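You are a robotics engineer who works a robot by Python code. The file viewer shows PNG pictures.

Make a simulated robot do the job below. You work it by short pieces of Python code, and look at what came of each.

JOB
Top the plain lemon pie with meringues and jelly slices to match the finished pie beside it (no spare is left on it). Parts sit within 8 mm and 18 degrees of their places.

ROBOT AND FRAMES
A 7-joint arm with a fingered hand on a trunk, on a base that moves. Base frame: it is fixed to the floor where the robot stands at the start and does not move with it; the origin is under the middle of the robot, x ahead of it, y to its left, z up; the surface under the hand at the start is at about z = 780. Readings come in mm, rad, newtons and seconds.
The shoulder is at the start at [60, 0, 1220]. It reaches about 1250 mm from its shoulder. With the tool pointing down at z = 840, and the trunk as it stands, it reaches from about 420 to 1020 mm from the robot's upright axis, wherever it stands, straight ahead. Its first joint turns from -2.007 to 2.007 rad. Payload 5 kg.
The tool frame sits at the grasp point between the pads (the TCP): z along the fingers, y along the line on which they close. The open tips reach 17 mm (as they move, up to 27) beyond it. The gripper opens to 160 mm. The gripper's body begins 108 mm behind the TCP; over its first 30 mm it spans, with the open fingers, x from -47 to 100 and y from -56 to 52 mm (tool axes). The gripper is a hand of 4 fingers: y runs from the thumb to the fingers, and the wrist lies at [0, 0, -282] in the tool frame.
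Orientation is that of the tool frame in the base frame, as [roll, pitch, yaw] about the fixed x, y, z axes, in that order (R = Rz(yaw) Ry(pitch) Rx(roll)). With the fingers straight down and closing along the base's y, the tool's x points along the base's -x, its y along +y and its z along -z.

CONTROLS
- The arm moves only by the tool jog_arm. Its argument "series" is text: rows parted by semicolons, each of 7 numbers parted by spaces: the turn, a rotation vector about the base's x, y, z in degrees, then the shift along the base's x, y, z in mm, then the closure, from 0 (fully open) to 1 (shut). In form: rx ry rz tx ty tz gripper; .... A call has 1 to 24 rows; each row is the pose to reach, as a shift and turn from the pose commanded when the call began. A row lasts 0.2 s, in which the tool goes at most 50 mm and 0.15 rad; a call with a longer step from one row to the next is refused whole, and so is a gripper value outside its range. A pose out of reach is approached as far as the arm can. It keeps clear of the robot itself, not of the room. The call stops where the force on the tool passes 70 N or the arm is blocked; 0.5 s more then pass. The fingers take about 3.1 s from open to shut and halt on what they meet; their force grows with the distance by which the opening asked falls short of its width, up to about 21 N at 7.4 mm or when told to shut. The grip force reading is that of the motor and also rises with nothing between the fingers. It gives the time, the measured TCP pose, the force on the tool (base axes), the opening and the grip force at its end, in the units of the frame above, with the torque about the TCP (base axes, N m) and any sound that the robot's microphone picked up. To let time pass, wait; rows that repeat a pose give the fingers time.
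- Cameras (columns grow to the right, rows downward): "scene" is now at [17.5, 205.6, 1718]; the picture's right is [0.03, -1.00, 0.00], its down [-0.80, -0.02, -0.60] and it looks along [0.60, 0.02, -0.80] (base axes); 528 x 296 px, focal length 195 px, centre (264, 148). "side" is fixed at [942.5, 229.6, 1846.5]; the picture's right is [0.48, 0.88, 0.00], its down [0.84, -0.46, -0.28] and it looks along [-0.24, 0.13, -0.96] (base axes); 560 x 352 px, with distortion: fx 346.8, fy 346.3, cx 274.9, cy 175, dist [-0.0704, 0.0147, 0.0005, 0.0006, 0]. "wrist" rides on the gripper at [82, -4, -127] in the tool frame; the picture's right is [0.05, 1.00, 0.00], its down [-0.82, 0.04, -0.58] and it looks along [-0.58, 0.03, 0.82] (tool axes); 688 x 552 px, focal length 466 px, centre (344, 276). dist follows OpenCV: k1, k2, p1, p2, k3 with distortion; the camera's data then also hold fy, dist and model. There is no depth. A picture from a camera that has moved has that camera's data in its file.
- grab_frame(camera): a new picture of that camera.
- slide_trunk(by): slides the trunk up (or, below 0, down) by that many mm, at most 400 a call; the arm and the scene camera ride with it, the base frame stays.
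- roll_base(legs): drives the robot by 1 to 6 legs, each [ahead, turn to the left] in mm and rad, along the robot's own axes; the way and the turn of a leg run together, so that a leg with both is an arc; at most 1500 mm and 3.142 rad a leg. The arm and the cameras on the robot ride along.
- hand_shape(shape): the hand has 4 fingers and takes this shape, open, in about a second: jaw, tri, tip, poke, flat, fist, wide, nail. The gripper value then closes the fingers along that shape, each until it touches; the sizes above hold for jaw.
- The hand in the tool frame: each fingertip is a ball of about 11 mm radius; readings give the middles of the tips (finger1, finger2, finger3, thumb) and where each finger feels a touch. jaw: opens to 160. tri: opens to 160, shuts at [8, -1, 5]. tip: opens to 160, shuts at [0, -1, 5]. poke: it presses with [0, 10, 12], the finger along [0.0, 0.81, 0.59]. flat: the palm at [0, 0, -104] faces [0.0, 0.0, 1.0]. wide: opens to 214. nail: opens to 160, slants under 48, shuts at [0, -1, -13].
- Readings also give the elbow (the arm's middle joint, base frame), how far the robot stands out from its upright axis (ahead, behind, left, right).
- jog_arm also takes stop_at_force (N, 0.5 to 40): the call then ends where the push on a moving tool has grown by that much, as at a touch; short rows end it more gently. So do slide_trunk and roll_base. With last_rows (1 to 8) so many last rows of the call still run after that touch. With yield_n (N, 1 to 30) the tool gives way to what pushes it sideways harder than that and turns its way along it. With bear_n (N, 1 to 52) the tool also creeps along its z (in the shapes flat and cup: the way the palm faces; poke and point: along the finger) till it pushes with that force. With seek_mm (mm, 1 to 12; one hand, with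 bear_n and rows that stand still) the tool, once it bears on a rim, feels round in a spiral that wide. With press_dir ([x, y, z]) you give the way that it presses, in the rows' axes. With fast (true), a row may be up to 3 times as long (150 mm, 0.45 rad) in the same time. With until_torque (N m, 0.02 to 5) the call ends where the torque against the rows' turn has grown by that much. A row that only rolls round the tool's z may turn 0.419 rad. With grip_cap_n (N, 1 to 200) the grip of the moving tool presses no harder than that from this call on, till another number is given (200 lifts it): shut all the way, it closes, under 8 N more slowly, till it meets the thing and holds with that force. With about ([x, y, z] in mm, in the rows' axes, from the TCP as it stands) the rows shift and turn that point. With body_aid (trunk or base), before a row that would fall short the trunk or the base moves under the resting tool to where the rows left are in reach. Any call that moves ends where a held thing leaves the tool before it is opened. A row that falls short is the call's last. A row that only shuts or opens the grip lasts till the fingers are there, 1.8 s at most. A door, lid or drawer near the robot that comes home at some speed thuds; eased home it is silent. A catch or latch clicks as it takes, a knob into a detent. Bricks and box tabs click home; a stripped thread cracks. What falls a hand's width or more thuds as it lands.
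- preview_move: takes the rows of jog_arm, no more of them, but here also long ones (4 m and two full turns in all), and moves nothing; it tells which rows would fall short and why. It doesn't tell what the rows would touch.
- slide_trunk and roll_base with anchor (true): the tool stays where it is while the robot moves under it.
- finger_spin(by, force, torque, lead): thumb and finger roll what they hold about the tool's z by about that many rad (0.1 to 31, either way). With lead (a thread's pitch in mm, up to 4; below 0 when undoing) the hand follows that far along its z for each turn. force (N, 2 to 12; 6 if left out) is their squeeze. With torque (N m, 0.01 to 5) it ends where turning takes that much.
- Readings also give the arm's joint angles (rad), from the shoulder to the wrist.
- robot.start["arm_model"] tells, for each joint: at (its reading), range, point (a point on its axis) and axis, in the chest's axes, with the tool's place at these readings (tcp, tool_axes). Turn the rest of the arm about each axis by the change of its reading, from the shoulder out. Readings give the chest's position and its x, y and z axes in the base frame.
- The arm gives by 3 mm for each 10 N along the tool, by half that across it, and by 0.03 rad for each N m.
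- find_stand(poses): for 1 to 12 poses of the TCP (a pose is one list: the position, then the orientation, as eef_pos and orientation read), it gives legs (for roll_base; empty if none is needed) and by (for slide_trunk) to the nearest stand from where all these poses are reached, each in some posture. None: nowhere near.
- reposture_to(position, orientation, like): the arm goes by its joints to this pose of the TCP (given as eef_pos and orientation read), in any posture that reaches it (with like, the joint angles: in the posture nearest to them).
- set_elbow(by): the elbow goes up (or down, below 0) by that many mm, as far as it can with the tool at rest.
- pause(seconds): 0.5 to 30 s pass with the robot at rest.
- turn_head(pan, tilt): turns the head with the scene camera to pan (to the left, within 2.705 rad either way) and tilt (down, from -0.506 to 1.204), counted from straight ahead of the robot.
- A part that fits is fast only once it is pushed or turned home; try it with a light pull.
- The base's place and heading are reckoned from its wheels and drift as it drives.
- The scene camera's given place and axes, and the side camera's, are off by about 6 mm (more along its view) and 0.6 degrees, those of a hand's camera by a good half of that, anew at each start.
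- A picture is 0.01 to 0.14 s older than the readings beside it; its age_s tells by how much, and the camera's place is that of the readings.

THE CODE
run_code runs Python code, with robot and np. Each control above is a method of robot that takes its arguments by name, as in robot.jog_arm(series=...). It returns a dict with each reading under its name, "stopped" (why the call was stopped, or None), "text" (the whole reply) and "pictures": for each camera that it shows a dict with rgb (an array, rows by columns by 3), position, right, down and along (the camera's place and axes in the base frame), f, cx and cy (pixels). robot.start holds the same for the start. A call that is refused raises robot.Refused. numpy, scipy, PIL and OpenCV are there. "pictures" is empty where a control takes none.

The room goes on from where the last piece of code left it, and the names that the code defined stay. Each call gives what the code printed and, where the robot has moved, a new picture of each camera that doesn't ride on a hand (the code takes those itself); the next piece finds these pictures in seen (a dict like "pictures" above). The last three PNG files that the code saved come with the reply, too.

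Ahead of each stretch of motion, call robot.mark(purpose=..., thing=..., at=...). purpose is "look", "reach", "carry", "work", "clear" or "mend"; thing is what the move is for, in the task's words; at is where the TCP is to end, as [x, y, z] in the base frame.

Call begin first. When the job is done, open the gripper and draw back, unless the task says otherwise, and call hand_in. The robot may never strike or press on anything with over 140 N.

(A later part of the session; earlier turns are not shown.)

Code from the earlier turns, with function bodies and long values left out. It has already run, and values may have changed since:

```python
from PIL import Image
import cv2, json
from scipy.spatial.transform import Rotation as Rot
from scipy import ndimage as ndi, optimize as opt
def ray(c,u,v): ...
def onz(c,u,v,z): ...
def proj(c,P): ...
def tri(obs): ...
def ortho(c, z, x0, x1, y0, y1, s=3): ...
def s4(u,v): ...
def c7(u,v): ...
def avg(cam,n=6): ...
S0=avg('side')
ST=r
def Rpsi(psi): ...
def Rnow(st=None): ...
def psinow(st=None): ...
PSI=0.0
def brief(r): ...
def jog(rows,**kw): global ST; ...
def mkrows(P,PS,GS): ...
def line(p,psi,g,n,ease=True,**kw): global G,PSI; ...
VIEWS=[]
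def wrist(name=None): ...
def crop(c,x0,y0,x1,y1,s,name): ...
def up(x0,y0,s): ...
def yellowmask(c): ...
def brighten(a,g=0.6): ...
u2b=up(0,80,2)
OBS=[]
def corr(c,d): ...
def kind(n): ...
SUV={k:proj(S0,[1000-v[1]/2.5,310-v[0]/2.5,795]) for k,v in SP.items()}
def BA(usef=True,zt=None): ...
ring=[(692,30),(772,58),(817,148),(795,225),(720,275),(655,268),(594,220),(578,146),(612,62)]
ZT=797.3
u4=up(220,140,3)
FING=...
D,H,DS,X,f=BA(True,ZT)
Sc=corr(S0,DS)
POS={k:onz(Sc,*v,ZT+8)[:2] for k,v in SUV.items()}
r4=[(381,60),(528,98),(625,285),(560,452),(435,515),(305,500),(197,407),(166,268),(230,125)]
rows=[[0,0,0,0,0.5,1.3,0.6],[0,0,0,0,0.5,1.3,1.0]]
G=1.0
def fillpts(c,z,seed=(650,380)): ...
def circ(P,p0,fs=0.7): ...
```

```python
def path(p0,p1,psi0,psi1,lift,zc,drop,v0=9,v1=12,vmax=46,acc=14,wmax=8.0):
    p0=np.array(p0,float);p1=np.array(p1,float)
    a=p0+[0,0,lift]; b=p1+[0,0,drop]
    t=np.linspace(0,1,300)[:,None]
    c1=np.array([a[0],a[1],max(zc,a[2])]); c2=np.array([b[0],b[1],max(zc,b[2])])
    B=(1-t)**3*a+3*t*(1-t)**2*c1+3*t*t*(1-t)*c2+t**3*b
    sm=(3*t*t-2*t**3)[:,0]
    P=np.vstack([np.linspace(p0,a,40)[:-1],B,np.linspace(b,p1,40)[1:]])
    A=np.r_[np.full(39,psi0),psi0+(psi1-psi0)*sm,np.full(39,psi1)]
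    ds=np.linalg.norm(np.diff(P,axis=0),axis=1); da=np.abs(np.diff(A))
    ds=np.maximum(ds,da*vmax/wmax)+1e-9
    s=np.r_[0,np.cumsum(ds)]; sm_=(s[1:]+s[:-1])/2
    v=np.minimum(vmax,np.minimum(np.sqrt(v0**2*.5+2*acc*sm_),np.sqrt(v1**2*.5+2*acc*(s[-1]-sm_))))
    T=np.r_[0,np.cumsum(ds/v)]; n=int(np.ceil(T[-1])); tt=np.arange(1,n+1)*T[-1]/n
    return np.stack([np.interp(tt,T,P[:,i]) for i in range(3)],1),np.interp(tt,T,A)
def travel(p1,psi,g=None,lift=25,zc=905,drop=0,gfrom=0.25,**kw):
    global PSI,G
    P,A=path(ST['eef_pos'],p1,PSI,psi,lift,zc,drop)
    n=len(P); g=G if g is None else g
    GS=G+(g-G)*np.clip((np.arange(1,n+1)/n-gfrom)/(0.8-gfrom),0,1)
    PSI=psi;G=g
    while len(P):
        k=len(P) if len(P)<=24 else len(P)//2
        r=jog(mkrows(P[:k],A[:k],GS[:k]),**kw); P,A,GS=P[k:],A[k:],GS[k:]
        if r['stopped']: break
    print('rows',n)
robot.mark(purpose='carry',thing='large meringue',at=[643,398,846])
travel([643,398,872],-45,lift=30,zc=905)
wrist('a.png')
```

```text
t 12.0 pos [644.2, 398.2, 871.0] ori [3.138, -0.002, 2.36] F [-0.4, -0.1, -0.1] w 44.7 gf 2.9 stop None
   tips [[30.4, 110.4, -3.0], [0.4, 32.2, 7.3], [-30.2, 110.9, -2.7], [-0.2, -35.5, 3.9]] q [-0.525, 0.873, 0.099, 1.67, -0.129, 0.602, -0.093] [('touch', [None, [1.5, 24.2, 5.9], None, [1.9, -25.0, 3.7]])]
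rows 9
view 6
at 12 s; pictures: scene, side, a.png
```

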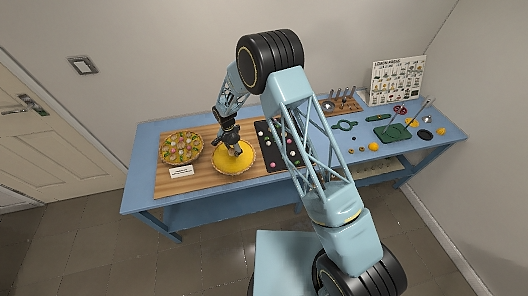

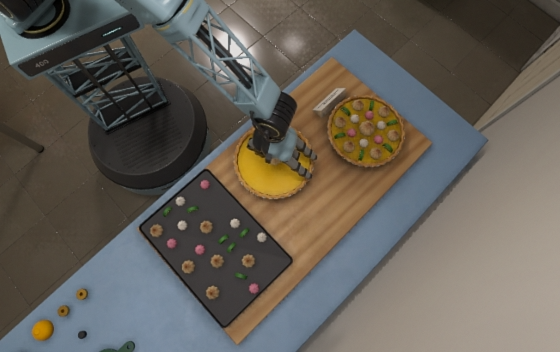

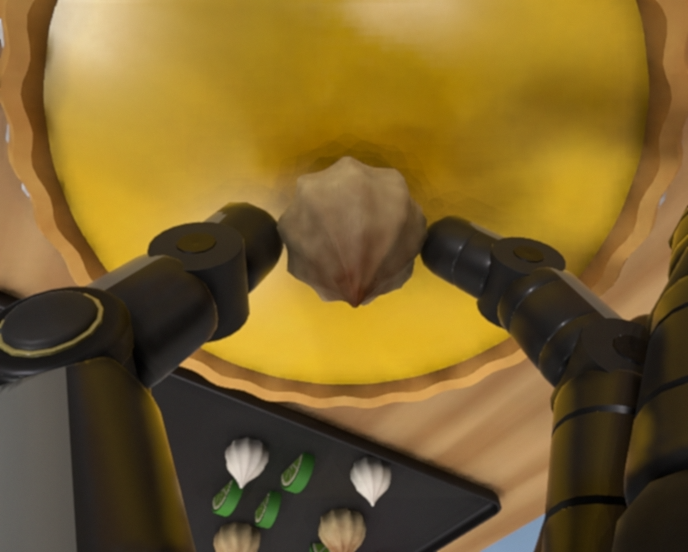

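```python
def edgepts(c,cen,z,R=110,angs=np.arange(0,360,2)):
    # filling edge: yellow -> crust, sampled along radii
    rgb=cv2.GaussianBlur(c['rgb'].astype(np.float32),(0,0),0.7); q=rgb[...,1]/(rgb[...,0]+1)
    out=[]
    for a in np.radians(angs):
        rr=np.arange(R-9,R+9,0.1); P=np.stack([cen[0]+rr*np.cos(a),cen[1]+rr*np.sin(a),np.full_like(rr,z)],1)
        if ((P-c['position'])@c['along']).min()<10: continue
        uv=proj(c,P)
        if uv.min()<2 or uv[:,0].max()>rgb.shape[1]-3 or uv[:,1].max()>rgb.shape[0]-3: continue
        s=lambda im:ndi.map_coordinates(im,[uv[:,1],uv[:,0]],order=1)
        R_,G_,B_=[s(rgb[...,i]) for i in range(3)]
        if R_.min()<60 or (G_[0]-B_[0])<50: continue
        y=G_-B_; g=-ndi.gaussian_filter1d(y,4,order=1); i=np.argmax(g)
        if 8<i<len(rr)-8 and g[i]>0.4: out.append((np.degrees(a),*uv[i]))
    return np.array(out)
cs={v:corr(VIEWS[v],D) for v in (0,1,6)}
E={v:edgepts(c,(642,397),825) for v,c in cs.items()}
for z in (820,823,826,829):
    print(z,[circ(np.array([onz(cs[v],u,w,z)[:2] for a,u,w in E[v]]),[642,397,110],0.4) for v in cs])
ims=[]
for v in cs:
    im=cs[v]['rgb'].copy()
    for a,u,w in E[v]: cv2.circle(im,(int(round(u)),int(round(w))),1,(0,0,255),-1)
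    ims.append(im)
Image.fromarray(np.hstack(ims)).save('a.png')
```

```text
820 [array([645.3 , 397.68, 113.44]), array([644.37, 397.93, 113.9 ]), array([643.54, 394.27, 116.66])]
823 [array([643.56, 397.65, 112.57]), array([643.21, 396.86, 112.68]), array([642.49, 395.19, 114.68])]
826 [array([641.82, 397.62, 111.71]), array([642.06, 395.79, 111.46]), array([641.43, 396.12, 112.7 ])]
829 [array([640.08, 397.59, 110.84]), array([640.9 , 394.73, 110.23]), array([640.38, 397.05, 110.72])]
at 12 s; pictures: none, as the robot has not moved
```

View /workdir/runs/start0/a.png

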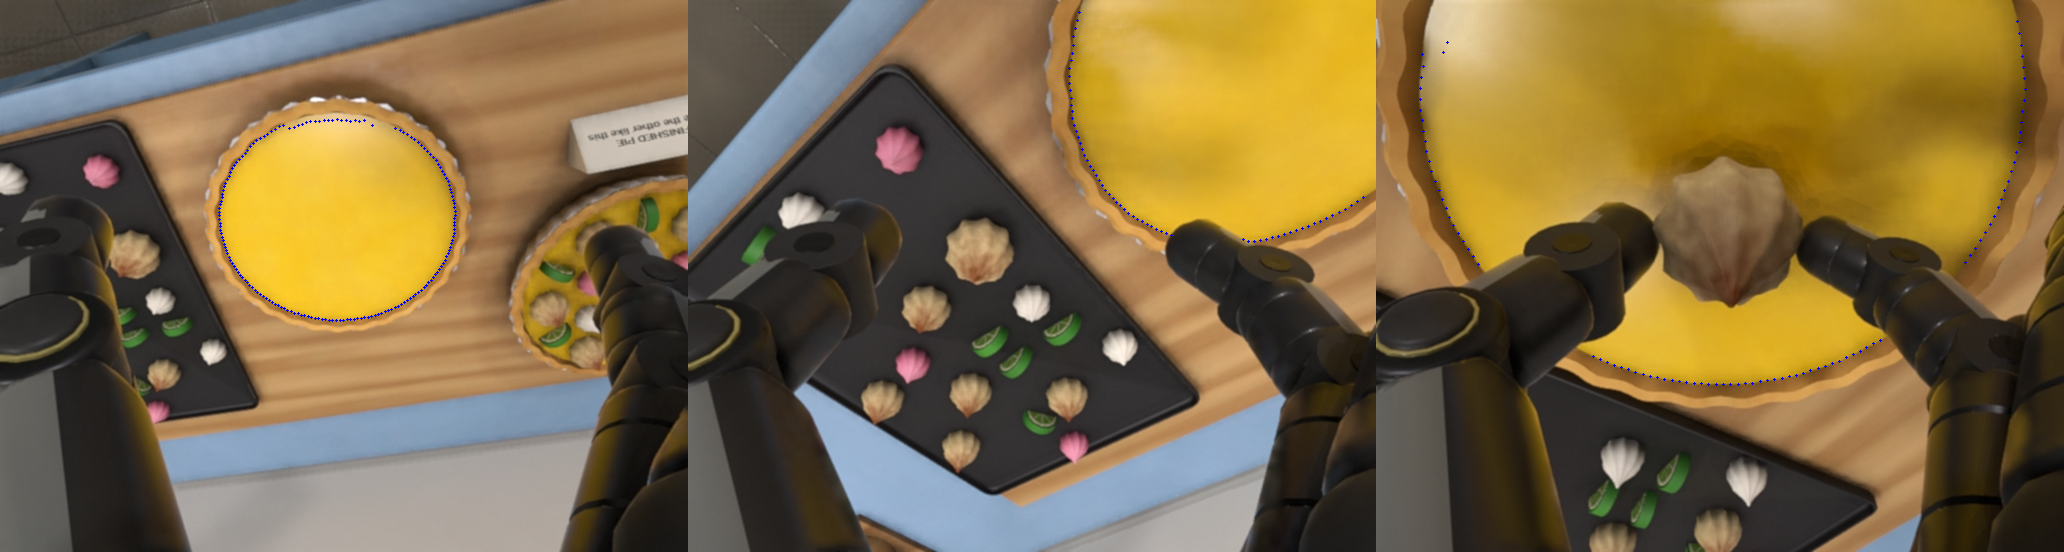

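```python
PC=np.array([640.6,396.5]);ZF=828.0
p0=np.array(ST['eef_pos'])
P=[[642,397.5,864],[641.2,397.2,858]]+[[641.2,397.2,z] for z in (855,852.5,850,847.5,845,843)]
jog(mkrows(P,[-45]*len(P),[1]*len(P)),stop_at_force=1.5)
print(ST['text'])
wrist('a.png')
```

```text
t 14.0 pos [641.8, 397.5, 850.5] ori [-3.139, 0.002, 2.352] F [0.2, -0.5, 1.6] w 44.3 gf 3.4 stop stopped in row 7: the force on the tool changed by as much as was asked; the commanded pose now lies on the row's line, as far along as the tool got
   tips [[30.4, 110.4, -3.0], [0.4, 32.2, 7.3], [-30.2, 110.9, -2.7], [-0.2, -35.5, 3.9]] q [-0.538, 0.904, 0.087, 1.667, -0.133, 0.578, -0.077] [('touch', [None, [0.8, 24.7, 7.5], None, [1.9, -24.8, 2.7]])]
time: 14.0
eef_pos: [641.8, 397.5, 850.5]
orientation: [-3.139, 0.002, 2.352]
ft_force: [0.2, -0.5, 1.6]
ft_torque: [0.02, 0.01, -0.01]
width: 44.3
grasp_force: 3.4
shape: tip
fingertips: [[30.4, 110.4, -3.0], [0.4, 32.2, 7.3], [-30.2, 110.9, -2.7], [-0.2, -35.5, 3.9]]
touch: [-, [0.8, 24.7, 7.5], -, [1.9, -24.8, 2.7]]
joint angles: [-0.538, 0.904, 0.087, 1.667, -0.133, 0.578, -0.077]
elbow: [417.4, 219.6, 1494.0]
joints allow a turn about the tool's z of: [4.014, -3.665]
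trunk travel left (down, up): [-575.0, 415.0]
robot x, y, heading: [1.6, -1.6, -0.004]
stands out: [759.0, 310.0, 515.0, 350.0]
chest position: [-0.5, 0.5, 1220.0]
chest axes: [[1.0, 0.0, -0.0001], [0.0, 1.0, -0.0002], [0.0001, 0.0002, 1.0]]
head pan, tilt: [0.028, 0.929]
stopped in row 7: the force on the tool changed by as much as was asked; the commanded pose now lies on the row's line, as far along as the tool got
view 7
at 14 s; pictures: scene, side, a.png
```

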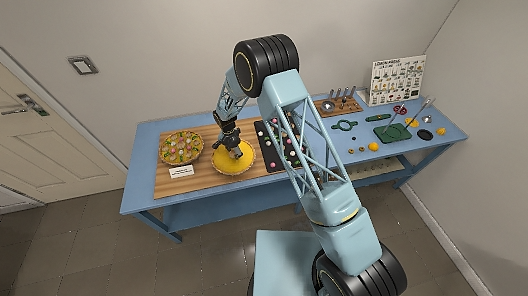

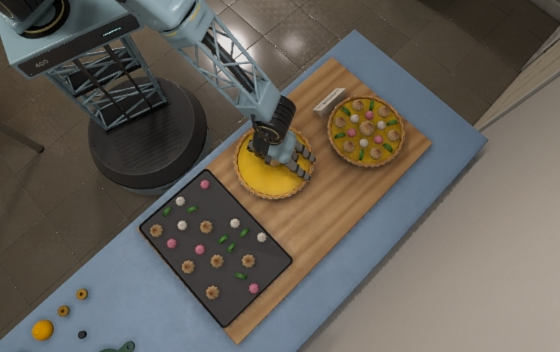

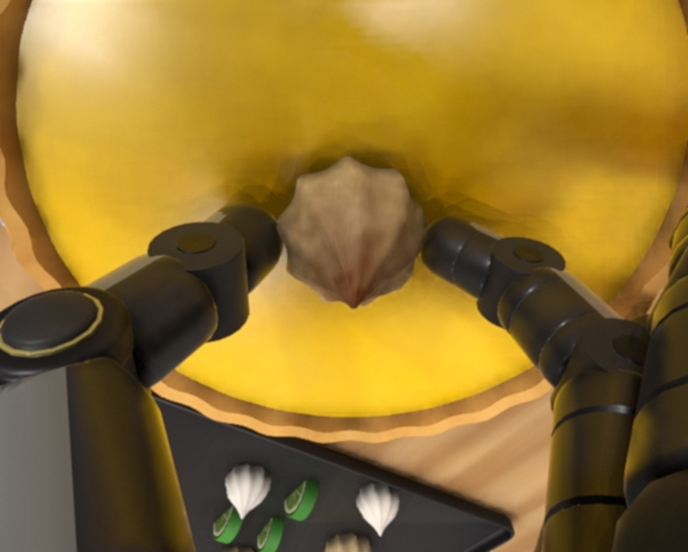

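```python
ZF=829.5
def toolpt(c,u,v,x):
    c=corr(c,D); o=c['R'].T@(c['position']-c['tcp']); d=c['R'].T@ray(c,u,v); return o+d*(x-o[0])/d[0]
for v,pp in ((4,dict(fd=(563,258),fm=(668,359),td=(165,244),tm=(22,329))),(7,dict(fd=(526,253),fm=(635,347),td=(196,244),tm=(52,322)))):
    print(v,VIEWS[v]['tips'][[1,3]].ravel(),{k:toolpt(VIEWS[v],*p,11.5 if k[0]=='f' else 14) for k,p in pp.items()})
print('disc r finger',np.linalg.norm(toolpt(VIEWS[7],492,247,11)-toolpt(VIEWS[7],564,262,11))/2,'thumb',np.linalg.norm(toolpt(VIEWS[7],150,252,13)-toolpt(VIEWS[7],243,238,13))/2)
# pattern again with the corrected side camera
def fp(col,row,z):
    uv=proj(S0,[830-row/4,860-col/4,810]); return onz(Sc,*uv,z)[:2]
pat=dict(S=([(545,398),(738,447),(800,640),(655,790),(460,740),(397,547)],9),M=([(683,252),(938,495),(853,838),(515,938),(260,692),(343,353)],11),J=([(500,240),(858,322),(960,682),(705,938),(355,845),(255,508)],7))
print('L',fp(591,597,ZF+14))
for k,(pp,h) in pat.items():
    P=np.array([fp(*p,ZF+h) for p in pp]); m=P.mean(0); d=P-m
    print(k,m,np.linalg.norm(d,axis=1),np.degrees(np.arctan2(d[:,1],d[:,0])))
c=corr(VIEWS[7],D);E7=edgepts(c,PC,ZF); print(circ(np.array([onz(c,u,w,ZF)[:2] for a,u,w in E7]),[642,397,110],0.4))
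Image.fromarray(ortho(corr(VIEWS[0],D),ZF+6,540,830,570,860,3)).save('a.png')
crop(VIEWS[7],120,350,560,470,3,'b.png')
```

```text
4 [  0.1  43.5   6.1   0.1 -45.6   4.1] {'fd': array([ 11.5 ,  59.03, -13.75]), 'fm': array([ 11.5 ,  66.95, -53.25]), 'td': array([ 14.  , -51.93, -18.99]), 'tm': array([ 14.  , -70.26, -53.84])}
7 [  0.4  32.2   7.3  -0.2 -35.5   3.9] {'fd': array([ 11.5 ,  48.57, -13.26]), 'fm': array([ 11.5 ,  60.85, -50.37]), 'td': array([ 14.  , -42.28, -19.76]), 'tm': array([ 14.  , -63.45, -51.95])}
disc r finger 9.865666494845721 thumb 12.022636700728166
L [695.54 701.54]
S [695.1  701.91] [49.21 48.97 50.05 49.47 48.97 50.4 ] [  15.37  -43.66 -103.14 -164.22  136.22   76.86]
M [695.36 701.1 ] [85.34 85.68 85.23 85.44 85.39 85.22] [ -14.    -73.85 -133.82  166.15  105.84   46.53]
J [695.71 701.31] [88.6  89.31 89.16 88.08 86.99 87.57] [  16.71  -43.62 -104.82 -164.17  135.39   76.83]
[640.96 398.38 109.74]
at 14 s; pictures: a.png, b.png
```

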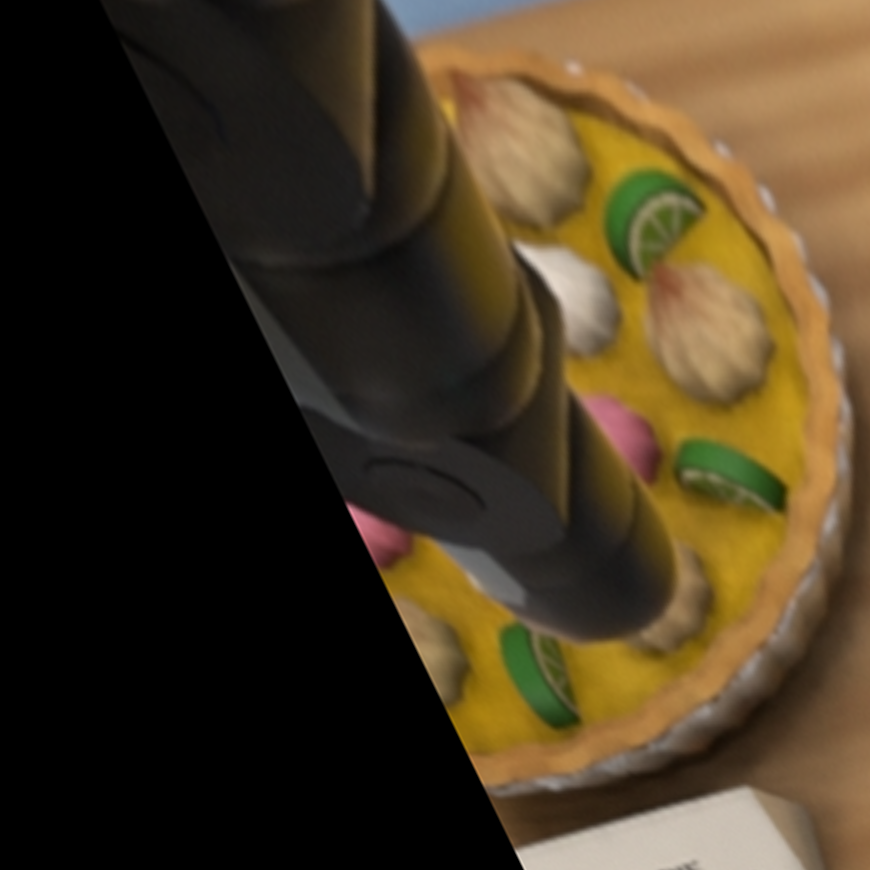

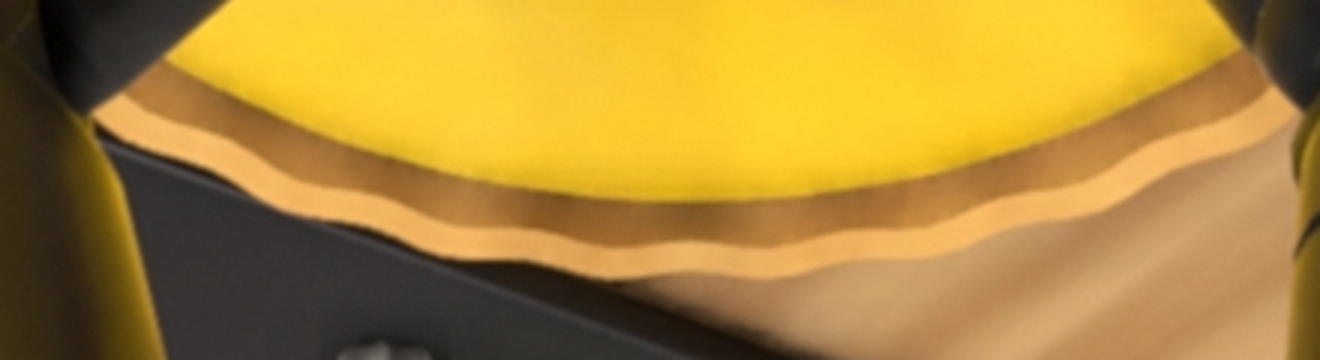

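```python
PC=np.array([640.8,397.3])
def cmask(c,k):
    a=cv2.GaussianBlur(c['rgb'],(0,0),0.6).astype(float);R_,G_,B_=a[...,0],a[...,1],a[...,2]
    if k=='J': return (G_>R_*1.12+3)&(G_>B_*1.15+3)
    if k=='P': return (R_>G_*1.3+5)&(B_>G_*0.95)&(R_>60)
    if k=='W': return (R_>85)&(B_>0.72*R_)&(B_<1.04*R_)&(G_>0.82*R_)
    return (R_>B_*1.3+5)&(B_>0.28*R_)&(R_>55)&(G_<0.9*R_)&(B_<G_*0.92)
JD=[17.0,11.0,17.0]
def jpts(x,y,th,z,dims=None):
    a,t,h=dims if dims is not None else JD; ph=np.linspace(0,np.pi,25); th=np.radians(th)
    e=np.array([np.cos(th),np.sin(th),0]);n=np.array([-np.sin(th),np.cos(th),0])
    Q=np.outer(a*np.cos(ph),e)+np.outer(h*np.sin(ph),[0,0,1])+[x,y,z]
    return np.vstack([Q+n*t/2,Q-n*t/2])
MD={'L':(26.5,50),'M':(20,36.5),'W':(15.2,28.5),'P':(15.2,28.5)}
PROF=np.array([(0,.85),(.08,.95),(.2,1),(.33,.96),(.48,.78),(.65,.48),(1,.03)])
def mpts(k,x,y,z,dims=None):
    R_,H_=dims if dims is not None else MD[k]; ph=np.linspace(0,2*np.pi,24,endpoint=False)
    return np.vstack([np.stack([x+R_*r*np.cos(ph),y+R_*r*np.sin(ph),np.full(24,z+H_*h)],1) for h,r in PROF])
DIRS=np.stack([np.cos(np.radians(np.arange(0,360,10))),np.sin(np.radians(np.arange(0,360,10)))],1)
def blob(c,k,P,grow=14):
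    uv=proj(c,P); m=cmask(c,k); roi=np.zeros(m.shape,np.uint8)
    cv2.fillConvexPoly(roi,cv2.convexHull(uv.round().astype(np.int32)),1); core=roi>0
    roi=cv2.dilate(roi,cv2.getStructuringElement(cv2.MORPH_ELLIPSE,(2*grow+1,2*grow+1)))>0
    m=ndi.binary_opening(m&roi,iterations=1); lab,n=ndi.label(m); keep=np.zeros_like(m)
    for i in range(1,n+1):
        b=lab==i
        if b.sum()>12 and (b&core).sum()>0.6*b.sum(): keep|=b
    v,u=np.nonzero(keep)
    return np.stack([u,v],1).astype(float)
def supp(uv): return (uv@DIRS.T).max(0)
JTH=dict(J1=-60,J2=80,J3=-73,J4=-77,J5=-69,J6=46)
data=[(n,corr(VIEWS[v],D)) for n,v in (('J4',1),('J4',2),('J4',3),('J4',4),('J5',1),('J5',2),('J5',3),('J5',4),('J6',1),('J6',2),('J6',3))]
S_=[supp(blob(c,'J',jpts(*POS[n],JTH[n],ZT),6))+0.5 for n,c in data]
nn=['J4','J5','J6']
def res(p): return np.concatenate([supp(proj(c,jpts(*p[3+3*nn.index(n):6+3*nn.index(n)],ZT,p[:3])))-s for (n,c),s in zip(data,S_)])
f=opt.least_squares(res,np.r_[JD,np.ravel([[*POS[n],JTH[n]] for n in nn])],loss='soft_l1');print(f.x,np.std(f.fun))
JD=list(f.x[:3])
def fit(c,n,xy,z,th=None,grow=14):
    k=n[0]
    for it in range(2):
        mod=(lambda p:jpts(*p,z)) if k=='J' else (lambda p:mpts(k,*p,z))
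        p0=np.r_[xy,th] if k=='J' else np.array(xy,float)
        b=blob(c,k,mod(p0),grow if it==0 else 6)
        if len(b)<30: return None,99,None
        s=supp(b)+0.5
        f=opt.least_squares(lambda p:supp(proj(c,mod(p)))-s,p0,loss='cauchy',f_scale=1.5)
        xy=f.x[:2]; th=f.x[2] if k=='J' else None
    return f.x,float(np.sqrt(np.mean(f.fun**2))),proj(c,mod(f.x))
for n in POS:
    for v in (1,2,3):
        p,e,_=fit(corr(VIEWS[v],D),n,POS[n],ZT,JTH.get(n))
        if e<4: print(n,v,p,round(e,1),p[:2]-POS[n])
for n in ('J1','J2'): print(n,fit(Sc,n,POS[n],ZT,JTH[n],2)[:2],fit(corr(VIEWS[2],D),n,POS[n],ZT,JTH[n])[:2])
```

```text
[ 18.17  10.52  17.37 780.22 149.69 -74.64 813.23 159.33 -64.84 899.73 145.37  38.83] 1.185729785965916
P4 1 [946.39 163.17] 1.2 [-2.52 -0.14]
J6 1 [901.34 141.97  23.68] 0.9 [ 1.83 -4.97]
J6 2 [899.22 145.8   38.78] 0.7 [-0.28 -1.13]
J6 3 [900.02 145.46  39.07] 0.5 [ 0.52 -1.48]
M1 1 [871.65 184.78] 1.1 [-0.77 -0.95]
M2 1 [901.52  52.99] 0.9 [-0.41 -0.81]
M2 2 [900.26  55.24] 0.9 [-1.67  1.44]
M3 1 [829.15 103.28] 1.0 [ 0.02 -1.73]
M3 2 [828.76 105.12] 0.9 [-0.37  0.11]
M3 3 [829.95 104.16] 1.0 [ 0.82 -0.84]
M4 1 [803.08  21.89] 0.9 [-0.53 -0.81]
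M4 2 [801.99  24.46] 1.4 [-1.63  1.76]
M4 3 [803.4  23. ] 1.9 [-0.22  0.3 ]
M5 1 [723.78 119.12] 1.0 [ 0.27 -1.33]
M5 2 [723.32 121.18] 0.8 [-0.19  0.73]
M5 3 [724.39 119.81] 1.0 [ 0.88 -0.63]
L 1 [691.08 186.02] 0.7 [ 0.87 -1.22]
L 2 [690.87 187.65] 2.1 [0.66 0.4 ]
L 3 [691.35 187.06] 2.3 [ 1.14 -0.18]
W4 1 [830.57 251.  ] 0.7 [-0.26 -1.22]
W4 2 [831.09 252.96] 1.5 [0.27 0.75]
W3 1 [754.99 200.09] 0.8 [-0.32 -1.1 ]
W1 1 [613.52  82.89] 3.5 [-0.74 -1.75]
W1 2 [613.61  84.52] 1.5 [-0.65 -0.11]
P1 1 [602.21 172.85] 1.2 [-0.49 -1.34]
P2 2 [718.75   8.77] 1.9 [-0.47  0.67]
P3 1 [774.72  73.1 ] 1.4 [-1.08 -1.37]
P3 2 [774.44  74.85] 1.1 [-1.35  0.37]
P3 3 [775.74  73.49] 1.2 [-0.05 -0.98]
J1 1 [622.6   33.32 -65.93] 1.0 [-0.58 -2.81]
J1 2 [622.58  35.52 -69.67] 1.4 [-0.61 -0.6 ]
J3 1 [793.97 211.79 -69.72] 0.7 [ 0.36 -0.7 ]
J4 1 [781.31 148.42 -73.87] 0.6 [ 0.93 -0.98]
J4 2 [780.08 149.92 -75.46] 0.4 [-0.3   0.52]
J4 3 [780.89 149.27 -74.56] 0.5 [ 0.52 -0.12]
J5 1 [814.37 158.12 -63.14] 0.7 [ 0.83 -0.62]
J5 2 [813.19 159.59 -65.16] 0.4 [-0.35  0.86]
J5 3 [813.97 158.94 -64.94] 0.5 [0.43 0.21]
J1 (array([621.2 ,  35.81, -63.92]), 0.6328975503285672) (array([622.58,  35.52, -69.67]), 1.42002978183541)
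J2 (array([652.33, 105.42,  75.12]), 0.4354136810080237) (array([654.23, 106.62,  83.29]), 5.754806884525031)
at 14 s; pictures: none, as the robot has not moved
```

```python
JD=[18.,10.5,17.6]
JTH=dict(J1=-67,J2=77,J3=-70,J4=-74.6,J5=-65,J6=39)
POS['J1']=np.array([622.6,35.3]);POS['J6']=np.array([899.6,145.6])
TILT=3.0
def Rpsi(psi,tilt=None):
    t=TILT if tilt is None else tilt
    return Rot.from_euler('z',psi,degrees=True)*Rot.from_euler('x',t,degrees=True)*Rot.from_matrix(np.diag([-1.,1,-1]))
def chain(pts,n=5):
    pts=np.array(pts,float); return np.vstack([np.linspace(pts[i],pts[i+1],n) for i in range(len(pts)-1)])
def hand(w):
    yf=w/2+10;yt=-(w/2+13)
    act=np.vstack([chain([(0,yf,7.2,11),(0,yf+18,-13,11.5),(0,yf+31,-50,13)]),chain([(0,yt,3.9,12.7),(0,yt-8,-19.5,14),(0,yt-29,-52,16)])])
    idle=np.vstack([chain([(s*30,y,z,11),(s*30,y-8,z-25,12),(s*30,75,-65,13)],4) for s in(1,-1) for y,z in((106,-1),(116,-7),(124,-15))])
    return act,idle
CR={'L':(25.5,50),'M':(19,36.5),'W':(14.5,28.5),'P':(14.5,28.5)}
def segd(q,a,b):
    d=b-a;t=np.clip(((q-a)@d)/(d@d),0,1);return np.linalg.norm(q-a-t[:,None]*d,axis=1)
def sdist(o,P):
    k,x,y,z,th=o; d=P-[x,y,z]
    if k=='J':
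        t=np.radians(th);a=d[:,0]*np.cos(t)+d[:,1]*np.sin(t);b=-d[:,0]*np.sin(t)+d[:,1]*np.cos(t)
        return np.hypot(np.maximum(np.hypot(a,d[:,2])-18,0),np.maximum(abs(b)-5.3,0))
    q=np.stack([np.hypot(d[:,0],d[:,1]),d[:,2]],1)
    if k=='rim': pr=np.array([(110,0),(112,8),(122,8),(122,-35)],float)
    elif k=='disc': pr=np.array([(0,th),(108,th),(123,8),(123,-35)],float)
    else:
        R_,H_=CR[k];pr=np.array([(R_,0),(R_,.36*H_),(.7*R_,.6*H_),(0,H_)])
    return np.min([segd(q,pr[i],pr[i+1]) for i in range(len(pr)-1)],0)
def clear(tcp,psi,w,obs):
    R=Rpsi(psi).as_matrix(); out=[]
    for Hh in hand(w):
        P=Hh[:,:3]@R.T+tcp; out.append(min([(sdist(o,P)-Hh[:,3]).min() for o in obs]+[99]))
    return out
def pol(r,a): return PC+r*np.array([np.cos(np.radians(a)),np.sin(np.radians(a))])
FIX=[('rim',*PC,ZF,0),('disc',695.4,701.4,ZF,37)]
WOBJ={'M':37,'W':28,'P':28,'J':10.5}
def tcpfor(xy,psi,z,ex=0):
    R=Rpsi(psi).as_matrix(); o=R@[ex,-1.3,5.5]; return np.array([xy[0]-o[0],xy[1]-o[1],z])
GH=19.8
tray={n:(n[0],*POS[n],ZT,JTH.get(n,0)) for n in POS if n!='L'}
def trayobs(n): return [o for m,o in tray.items() if m!=n]+[('disc',*PC,ZF,30)]
PSIS=np.arange(-200,101,10)
print('     ',' '.join('%4d'%p for p in PSIS))
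for n in tray:
    if n[0]=='J':
        print(n,[(p,np.round(clear(tcpfor(POS[n],p,ZT+GH),p,20,trayobs(n)),1)) for p in (JTH[n],JTH[n]-180 if JTH[n]>-60 else JTH[n]+180)])
    else: print(n,'  ',' '.join('%4d'%min(clear(tcpfor(POS[n],p,ZT+GH),p,WOBJ[n[0]]+12,trayobs(n))) for p in PSIS))
```

```text
-200 -190 -180 -170 -160 -150 -140 -130 -120 -110 -100  -90  -80  -70  -60  -50  -40  -30  -20  -10    0   10   20   30   40   50   60   70   80   90  100
P4       2  -10   -5   10   27   26   21   16   11    5    1   -2   -4   -6   -4    0    6   11   16   21   26   31   31   17   12    8    6    7    3    0   -3
J6 [(39, array([-5.3,  1.6])), (-141, array([-4.7, 16.2]))]
M1       0   -3   -2    0   -4   -7   -7   -4    0    4    9   11    8    6    6    8   12   17   14    8    3   -1   -5   -7   -8   -5   -2   -5    7    0   -6
M2      35   30   28   27   29   24   20   18   18   20   24   29   30   30   21    5   -6    2    4   -5   -2    5    2   -1   -1    4    2   -1    0  -10   -5
M3       6    0   -4   -6   -6   -4   -1    2    2   -1    3    8    1    0   -1   -1   -2    6    0   -3   -2   -3   -4   -2    0   -4   -8  -10    2   -7   -9
M4      15   10    5    0   -2   -3   -2    1    6   12    0  -10   -5    1  -10   -6    3    1    6    3    1    2   -5   -4    0   -5   -4    9    4   -3    7
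M5      -9    0    7   -7   -5   -4    6   -5   -8  -10    2   -7   -9    0    1   -2    6    2   -2    6    7   15   14    9    6    1    7   10    0   -7    0
M6      14   15   16   10    5    1    1    3    6   11   12    6    2    0    0    4    8   12    5    0    1  -10    0    2  -10    0    8   13   11    5    1
W4       2   -2    4    2    2   10    7    2    9   12   16   11    6    2    0    0    1    3    8   13   18    7   -8  -10  -10  -10  -10  -10   -9   -1    6
W3       6    1    2    2   -9   -3    1  -10   -6  -10   -3   -7  -10   -9   -7   -5   -2    2    7   -7  -10  -10  -10  -10   -9  -10  -10   -8   -5   -8  -10
W2       9    9    7    8    4    1    0   -3  -10    4   -1   -8    2    3    2   10    6    5    7   11   12    7    4    1    0    2    5   10   14   14   11
W1       1   -2   -4   -9   -4   -1   -9   -4    7    0    1   -8   -6   -8  -10   -8    1    4    0   -4   -6   -7   -6   -1    3    9   11    6    1   -3   -7
P1       9    3    6   11    3    5    5   -4    2    5   -4    3   17   18   11   -7  -10  -11  -10  -10  -10  -11  -10   -8   10   25   27   31   35   40   45
P2      16   17   12    7    4    2    2    4    8    9    2    3    0   -1   -1    0    4    0   -8   -6    2   -9   -8    2    0   -1   -1    0    4   -1    0
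P3       6    8    3    0   -3   -4   -2    0   -3   -5    9   -3   -4   -1   -2   -1    2    6    8    1    2   -1   -3   -4   -3    0    1    8    2    1    1
J1 [(-67, array([14. , -3.7])), (113, array([17. , 90.1]))]
J2 [(77, array([ 7.9, 26.2])), (-103, array([ 6.3, 12.4]))]
J3 [(-70, array([-7.1, 20.3])), (110, array([-6.5,  8.7]))]
J4 [(-74.6, array([-7.5, -2. ])), (105.4, array([-7.5, 13.6]))]
J5 [(-65, array([-6.9, 10. ])), (115, array([-7. ,  3.9]))]
at 14 s; pictures: none, as the robot has not moved
```

```python
import time,random
TC=np.array([onz(Sc,*proj(S0,[1000-r_/2.5,310-c_/2.5,795]),ZT+6)[:2] for c_,r_ in ((35,172),(703,-5),(962,950),(288,1135))]);print(TC)
_sd=sdist
def sdist(o,P):
    if o[0]=='tray':
        d=np.min([segd(P[:,:2],TC[i],TC[(i+1)%4]) for i in range(4)],0)
        return np.hypot(np.maximum(d-6,0),np.maximum(P[:,2]-(ZT+7),0))
    return _sd(o,P)
SLOT={}
for i in range(6):
    a=16.2+60*i
    SLOT['s%d'%i]=('P' if i%2==0 else 'W',*pol(49.5,a),ZF,0)
    SLOT['j%d'%i]=('J',*pol(88.5,a),ZF,a)
    SLOT['m%d'%i]=('M',*pol(85.4,a+30),ZF,0)
PS=np.arange(-205,100,5.);PN=list(tray);SN=list(SLOT)
PIEFIX=FIX+[('L',*PC,ZF,0)];TRFIX=[('disc',*PC,ZF,30),('tray',)]
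EX=4.0
def wrapto(a,c): return c+(a-c+90)%180-90
def jpsi(th,p):
    q=wrapto(th,p); return q if abs(q-p)<=2.5 else None
# tables [ex sign][psi, obstacle]
def table(o,others,fix,z,w,exs):
    T=np.full((len(exs),len(PS),len(others)+1),-50.)
    for e,ex in enumerate(exs):
        for i,p in enumerate(PS):
            q=p if o[0]!='J' else jpsi(o[4],p)
            if q is None: continue
            t=tcpfor(o[1:3],q,z+GH,ex); R=Rpsi(q).as_matrix(); Hh=np.vstack(hand(w)); P=Hh[:,:3]@R.T+t
            for j,b in enumerate(others): T[e,i,j]=99 if b is o else (sdist(b,P)-Hh[:,3]).min()
            T[e,i,-1]=min((sdist(b,P)-Hh[:,3]).min() for b in fix)
    return T
TP={n:table(tray[n],[tray[m] for m in PN],TRFIX,ZT,WOBJ[n[0]]+(7 if n[0]=='J' else 10),(EX,-EX) if n[0]=='J' else (0,)) for n in PN}
TS={n:table(SLOT[n],[SLOT[m] for m in SN],PIEFIX,ZF,WOBJ[SLOT[n][0]]+5,(EX,-EX) if n[0]=='j' else (0,)) for n in SN}
def pen(c): return np.minimum(np.maximum(6-c,0)**2*0.08,300)
dP=np.abs(PS[:,None]-PS[None]);ROTC=np.maximum(dP-45,0)*0.02+dP*0.002
ENDC=np.maximum(PS-75,0)*0.03+np.maximum(-170-PS,0)*0.03
def evalseq(slots,parts,detail=False):
    rem=np.ones(len(PN)+1,bool);pl=np.zeros(len(SN)+1,bool);pl[-1]=True
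    V=np.where(PS==-45,0,1e3);it={k:iter(v) for k,v in parts.items()};log=[]
    for s in slots:
        n=next(it[SLOT[s][0]]);rem[PN.index(n)]=False
        cp=TP[n][:,:,rem].min(2);cs_=TS[s][:,:,pl].min(2)
        A=V[:,None]+ROTC;b1=A.argmin(0);V1=A.min(0)[None]+pen(cp)+ENDC
        B=V1[:,:,None]+ROTC[None];b2=B.argmin(1);V2=B.min(1)+1.5*pen(cs_)+ENDC
        e=V2.argmin(0);V=V2.min(0);pl[SN.index(s)]=True
        if detail: log.append((s,n,b1,b2,e,cp,cs_))
    if not detail: return V.min()
    i=V.argmin();out=[]
    for s,n,b1,b2,e,cp,cs_ in log[::-1]:
        ee=e[i];j=b2[ee,i];out.append((n,PS[j],round(cp[ee,j],1),s,PS[i],round(cs_[ee,i],1),(EX,-EX)[ee] if n[0]=='J' else 0));i=b1[j]
    return out[::-1]
def anneal(seed,T=25):
    rnd=random.Random(seed)
    slots=['s%d'%i for i in range(6)]+[k+str(i) for i in range(6) for k in 'jm']
    parts={k:[n for n in PN if n[0]==k] for k in 'PWMJ'}
    cur=evalseq(slots,parts);best=(cur,slots,parts);t0=time.time()
    while time.time()-t0<T:
        temp=3*(0.02)**((time.time()-t0)/T);s=list(slots);p={k:list(v) for k,v in parts.items()}
        l=s if rnd.random()<0.55 else p[rnd.choice('PWMMJJ')]
        i,j=rnd.sample(range(len(l)),2)
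        if rnd.random()<0.5: l[i],l[j]=l[j],l[i]
        else: l.insert(j,l.pop(i))
        c=evalseq(s,p)
        if c<cur or rnd.random()<np.exp((cur-c)/temp):
            cur,slots,parts=c,s,p
            if c<best[0]:best=(c,s,p)
    return best
RES=[anneal(i,20) for i in range(2)]
for b in RES:
    print(b[0])
    for x in evalseq(b[1],b[2],True): print(x)
```

```text
[[ 935.59  300.53]
 [1004.6    36.01]
 [ 627.01  -64.54]
 [ 554.76  201.92]]
62.60731896692083
('J5', np.float64(-65.0), np.float64(-4.7), 'j2', np.float64(-45.0), np.float64(7.3), 4.0)
('J1', np.float64(-65.0), np.float64(-4.9), 'j4', np.float64(-105.0), np.float64(6.0), 4.0)
('P2', np.float64(-110.0), np.float64(8.7), 's4', np.float64(-75.0), np.float64(7.1), 0)
('W3', np.float64(-25.0), np.float64(5.4), 's5', np.float64(-25.0), np.float64(7.3), 0)
('W1', np.float64(10.0), np.float64(6.7), 's3', np.float64(-10.0), np.float64(7.3), 0)
('M2', np.float64(-55.0), np.float64(8.3), 'm4', np.float64(-55.0), np.float64(0.0), 0)
('P3', np.float64(-90.0), np.float64(6.8), 's2', np.float64(-75.0), np.float64(5.9), 0)
('J2', np.float64(-105.0), np.float64(15.5), 'j0', np.float64(-165.0), np.float64(7.3), 4.0)
('P4', np.float64(-165.0), np.float64(4.8), 's0', np.float64(-155.0), np.float64(7.3), 0)
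('W2', np.float64(-145.0), np.float64(8.4), 's1', np.float64(-105.0), np.float64(2.6), 0)
('M4', np.float64(-75.0), np.float64(8.6), 'm5', np.float64(-30.0), np.float64(1.9), 0)
('M1', np.float64(-30.0), np.float64(8.3), 'm2', np.float64(5.0), np.float64(2.0), 0)
('M3', np.float64(-45.0), np.float64(10.2), 'm1', np.float64(-90.0), np.float64(0.9), 0)
('M6', np.float64(-110.0), np.float64(0.7), 'm3', np.float64(-150.0), np.float64(1.9), 0)
('J6', np.float64(-140.0), np.float64(8.3), 'j3', np.float64(-165.0), np.float64(-1.9), 4.0)
('M5', np.float64(-140.0), np.float64(28.4), 'm0', np.float64(-115.0), np.float64(2.0), 0)
('J4', np.float64(-75.0), np.float64(33.8), 'j5', np.float64(-45.0), np.float64(-1.9), 4.0)
('J3', np.float64(-70.0), np.float64(8.2), 'j1', np.float64(-105.0), np.float64(-1.9), -4.0)
60.98990655444716
('W3', np.float64(-20.0), np.float64(7.8), 's3', np.float64(-15.0), np.float64(5.9), 0)
('P3', np.float64(-30.0), np.float64(7.0), 's2', np.float64(-55.0), np.float64(7.1), 0)
('J1', np.float64(-65.0), np.float64(-4.9), 'j5', np.float64(-45.0), np.float64(6.0), 4.0)
('J5', np.float64(-65.0), np.float64(-4.7), 'j3', np.float64(15.0), np.float64(7.3), 4.0)
('W1', np.float64(15.0), np.float64(6.5), 's1', np.float64(50.0), np.float64(6.7), 0)
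('P4', np.float64(15.0), np.float64(4.4), 's0', np.float64(-10.0), np.float64(6.7), 0)
('W2', np.float64(-50.0), np.float64(10.8), 's5', np.float64(-70.0), np.float64(6.7), 0)
('P2', np.float64(-110.0), np.float64(8.7), 's4', np.float64(-100.0), np.float64(2.5), 0)
('M5', np.float64(-140.0), np.float64(9.1), 'm5', np.float64(-175.0), np.float64(2.0), 0)
('J2', np.float64(-105.0), np.float64(22.7), 'j1', np.float64(-105.0), np.float64(7.3), 4.0)
('M2', np.float64(-75.0), np.float64(9.2), 'm2', np.float64(-30.0), np.float64(0.9), 0)
('M1', np.float64(-10.0), np.float64(8.9), 'm0', np.float64(30.0), np.float64(1.9), 0)
('M6', np.float64(75.0), np.float64(1.5), 'm3', np.float64(65.0), np.float64(2.0), 0)
('J6', np.float64(40.0), np.float64(4.1), 'j0', np.float64(15.0), np.float64(-1.9), 4.0)
('M3', np.float64(-30.0), np.float64(18.3), 'm1', np.float64(-55.0), np.float64(2.0), 0)
('J3', np.float64(-70.0), np.float64(8.2), 'j2', np.float64(-45.0), np.float64(-1.9), -4.0)
('M4', np.float64(-85.0), np.float64(8.6), 'm4', np.float64(-90.0), np.float64(1.9), 0)
('J4', np.float64(-75.0), np.float64(44.1), 'j4', np.float64(-105.0), np.float64(-1.9), 4.0)
at 14 s; pictures: none, as the robot has not moved
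```

```python
def bcrop(c,x0,y0,x1,y1,s,name,g=0.55):
    Image.fromarray(brighten(c['rgb'][y0:y1,x0:x1],g)).resize(((x1-x0)*s,(y1-y0)*s),Image.BICUBIC).save(name)
bcrop(VIEWS[1],0,50,280,320,4,'a.png')
bcrop(VIEWS[4],260,0,560,220,4,'b.png')
bcrop(VIEWS[7],340,440,560,552,5,'c.png')
```

```text
at 14 s; pictures: a.png, b.png, c.png
```

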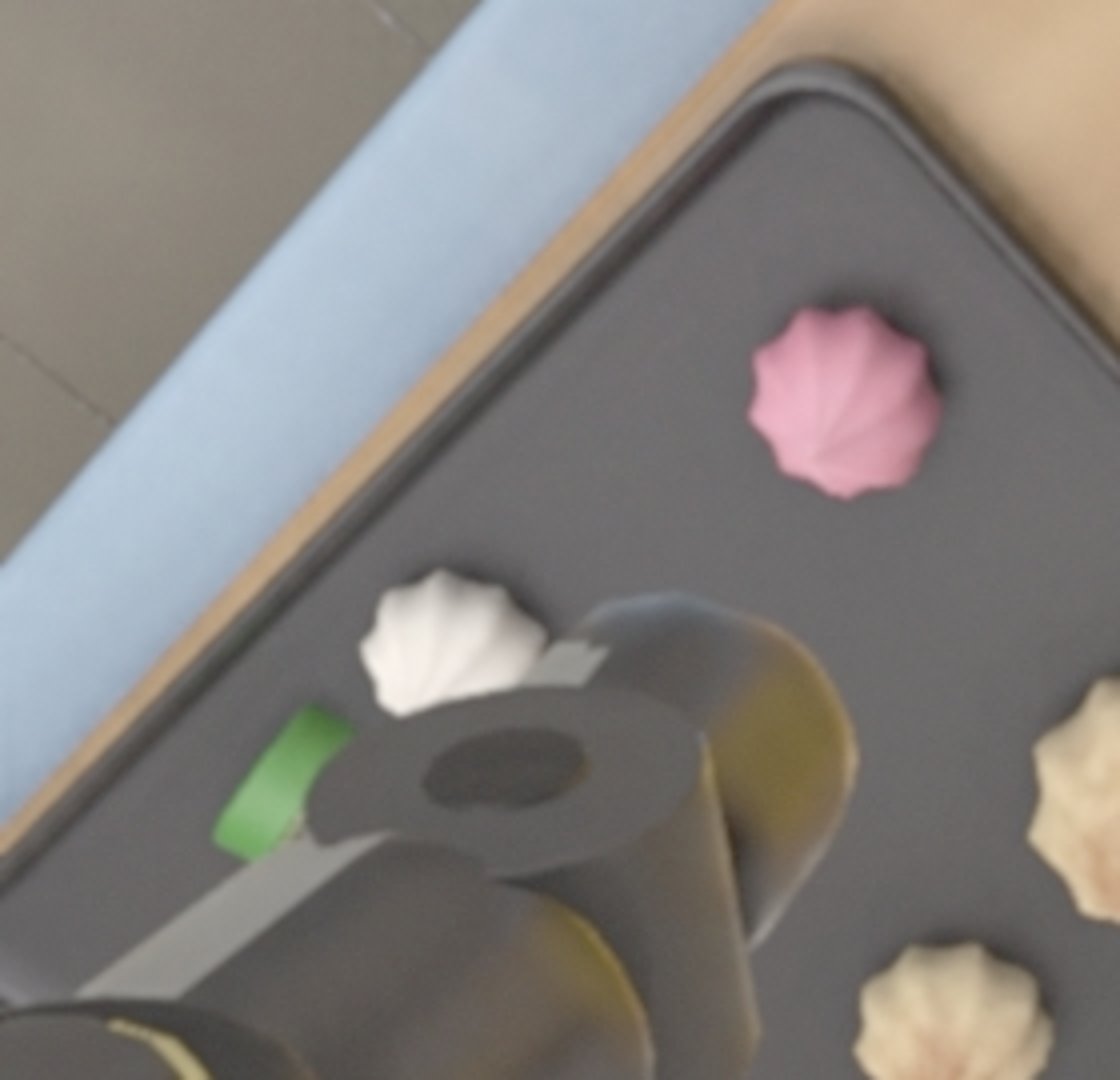

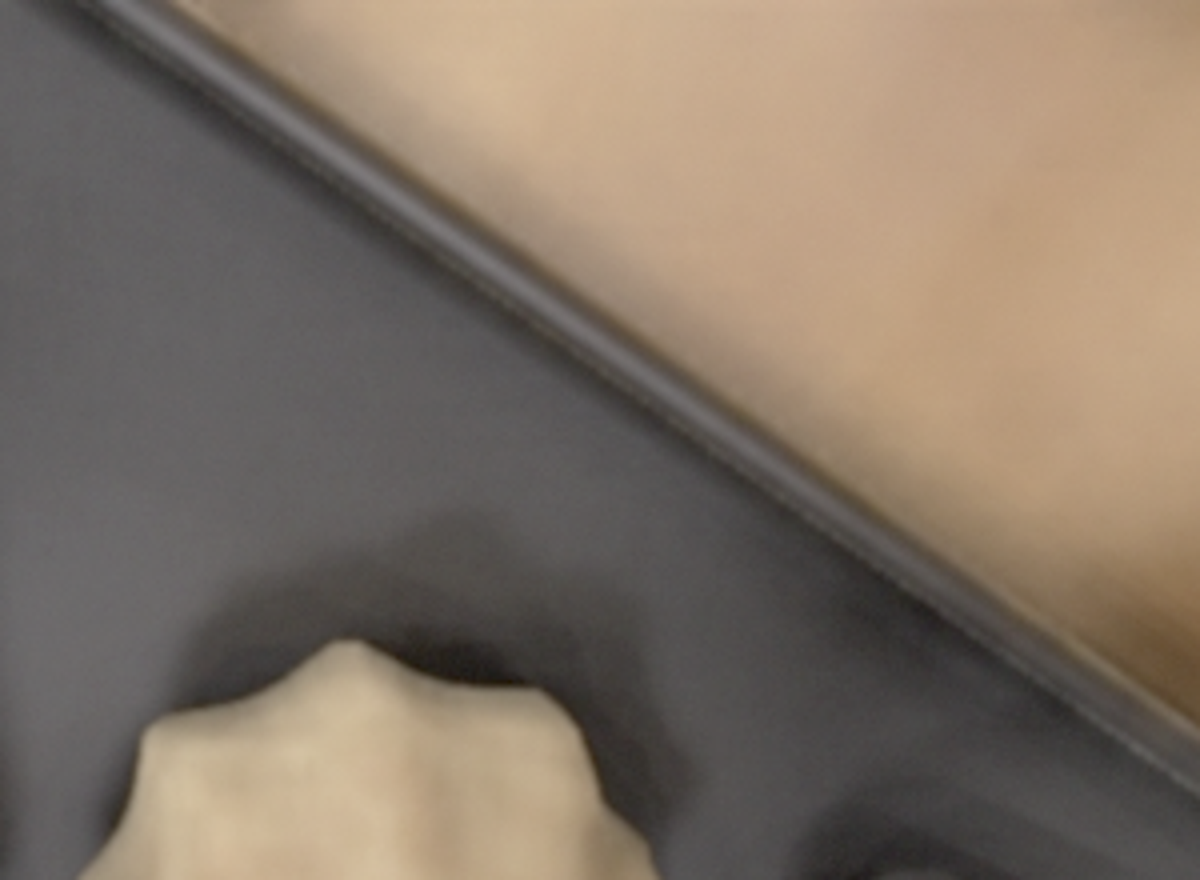

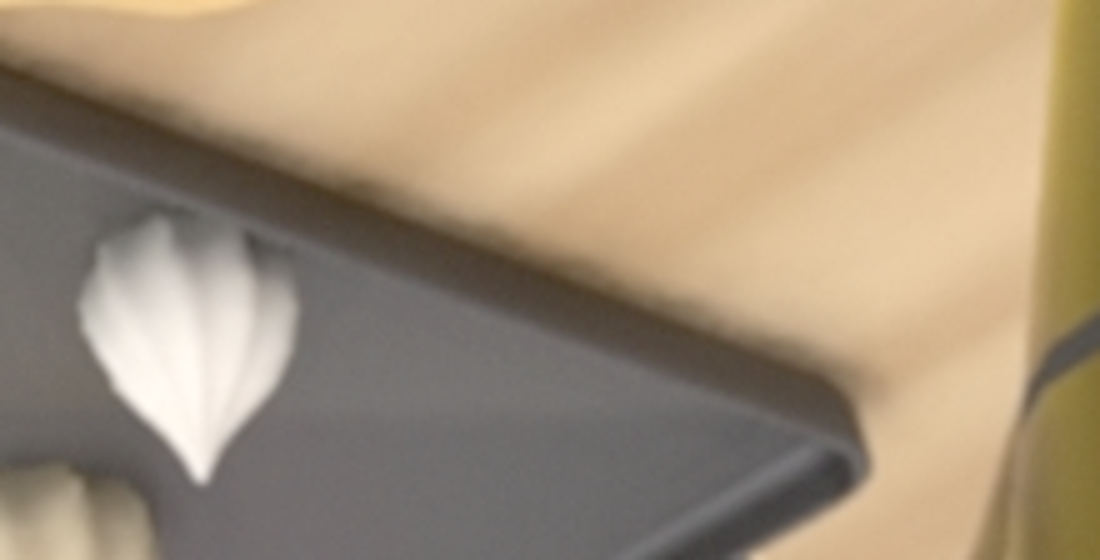

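```python
c=corr(VIEWS[1],D);ua=up(0,50,4)
def sideof(P,A,B):
    d=(B-A)/np.linalg.norm(B-A); return float(np.cross(np.r_[d,0],np.r_[P-A,0])[2])
for nm,pp,z in (('outer',[(0,855),(400,425),(740,95)],ZT+4),('inner',[(0,897),(400,480),(760,132)],ZT)):
    P=[onz(c,*ua(*p),z)[:2] for p in pp]; print(nm,P,[sideof(p,TC[2],TC[3]) for p in P],'J1',sideof(POS['J1'],P[0],P[2]),'W1',sideof(POS['W1'],P[0],P[2]),'M6',sideof(POS['M6'],P[0],P[2]))
# rim top line triangulated: left rim, seen in views 4 and 7
ub=up(260,0,4);uc=up(340,440,5)
for z in (800,802,804,806,808):
    A=onz(corr(VIEWS[4],D),*ub(200,50),z)[:2];B=onz(corr(VIEWS[4],D),*ub(1000,635),z)[:2]
    print(z,[round(sideof(onz(corr(VIEWS[7],D),*uc(*p),z)[:2],A,B),1) for p in ((0,128),(400,275),(800,432))],sideof(A,TC[3],TC[0]),sideof(B,TC[3],TC[0]))
o=ortho(corr(VIEWS[2],D),ZT,570,700,-10,130,6);Image.fromarray(brighten(o)).save('a.png')
```

```text
outer [array([612.52, -27.98]), array([575.79, 102.31]), array([555.94, 184.45])] [4.4223999323522705, 5.769355549923212, 3.433441322744841] J1 -26.02801281908597 W1 -30.668959206096954 M6 -50.69533511848497
inner [array([621.  , -40.46]), array([584.06,  92.93]), array([561.9 , 182.59])] [-0.49844890399363173, 0.24001324987978734, -1.8335969334759028] J1 -20.949262260229325 W1 -25.52605611406597 M6 -45.69451841613142
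800 [-1.4, -0.5, -1.7] 1.3350220033595583 1.045711969598841
802 [1.0, 1.9, 0.8] 1.5825380564291933 1.2973289425345556
804 [3.5, 4.3, 3.2] 1.8300541094988603 1.5489459154702843
806 [5.9, 6.8, 5.6] 2.0775701625684952 1.8005628884059703
808 [8.3, 9.2, 8.1] 2.325086215638102 2.052179861341699
at 14 s; pictures: a.png
```

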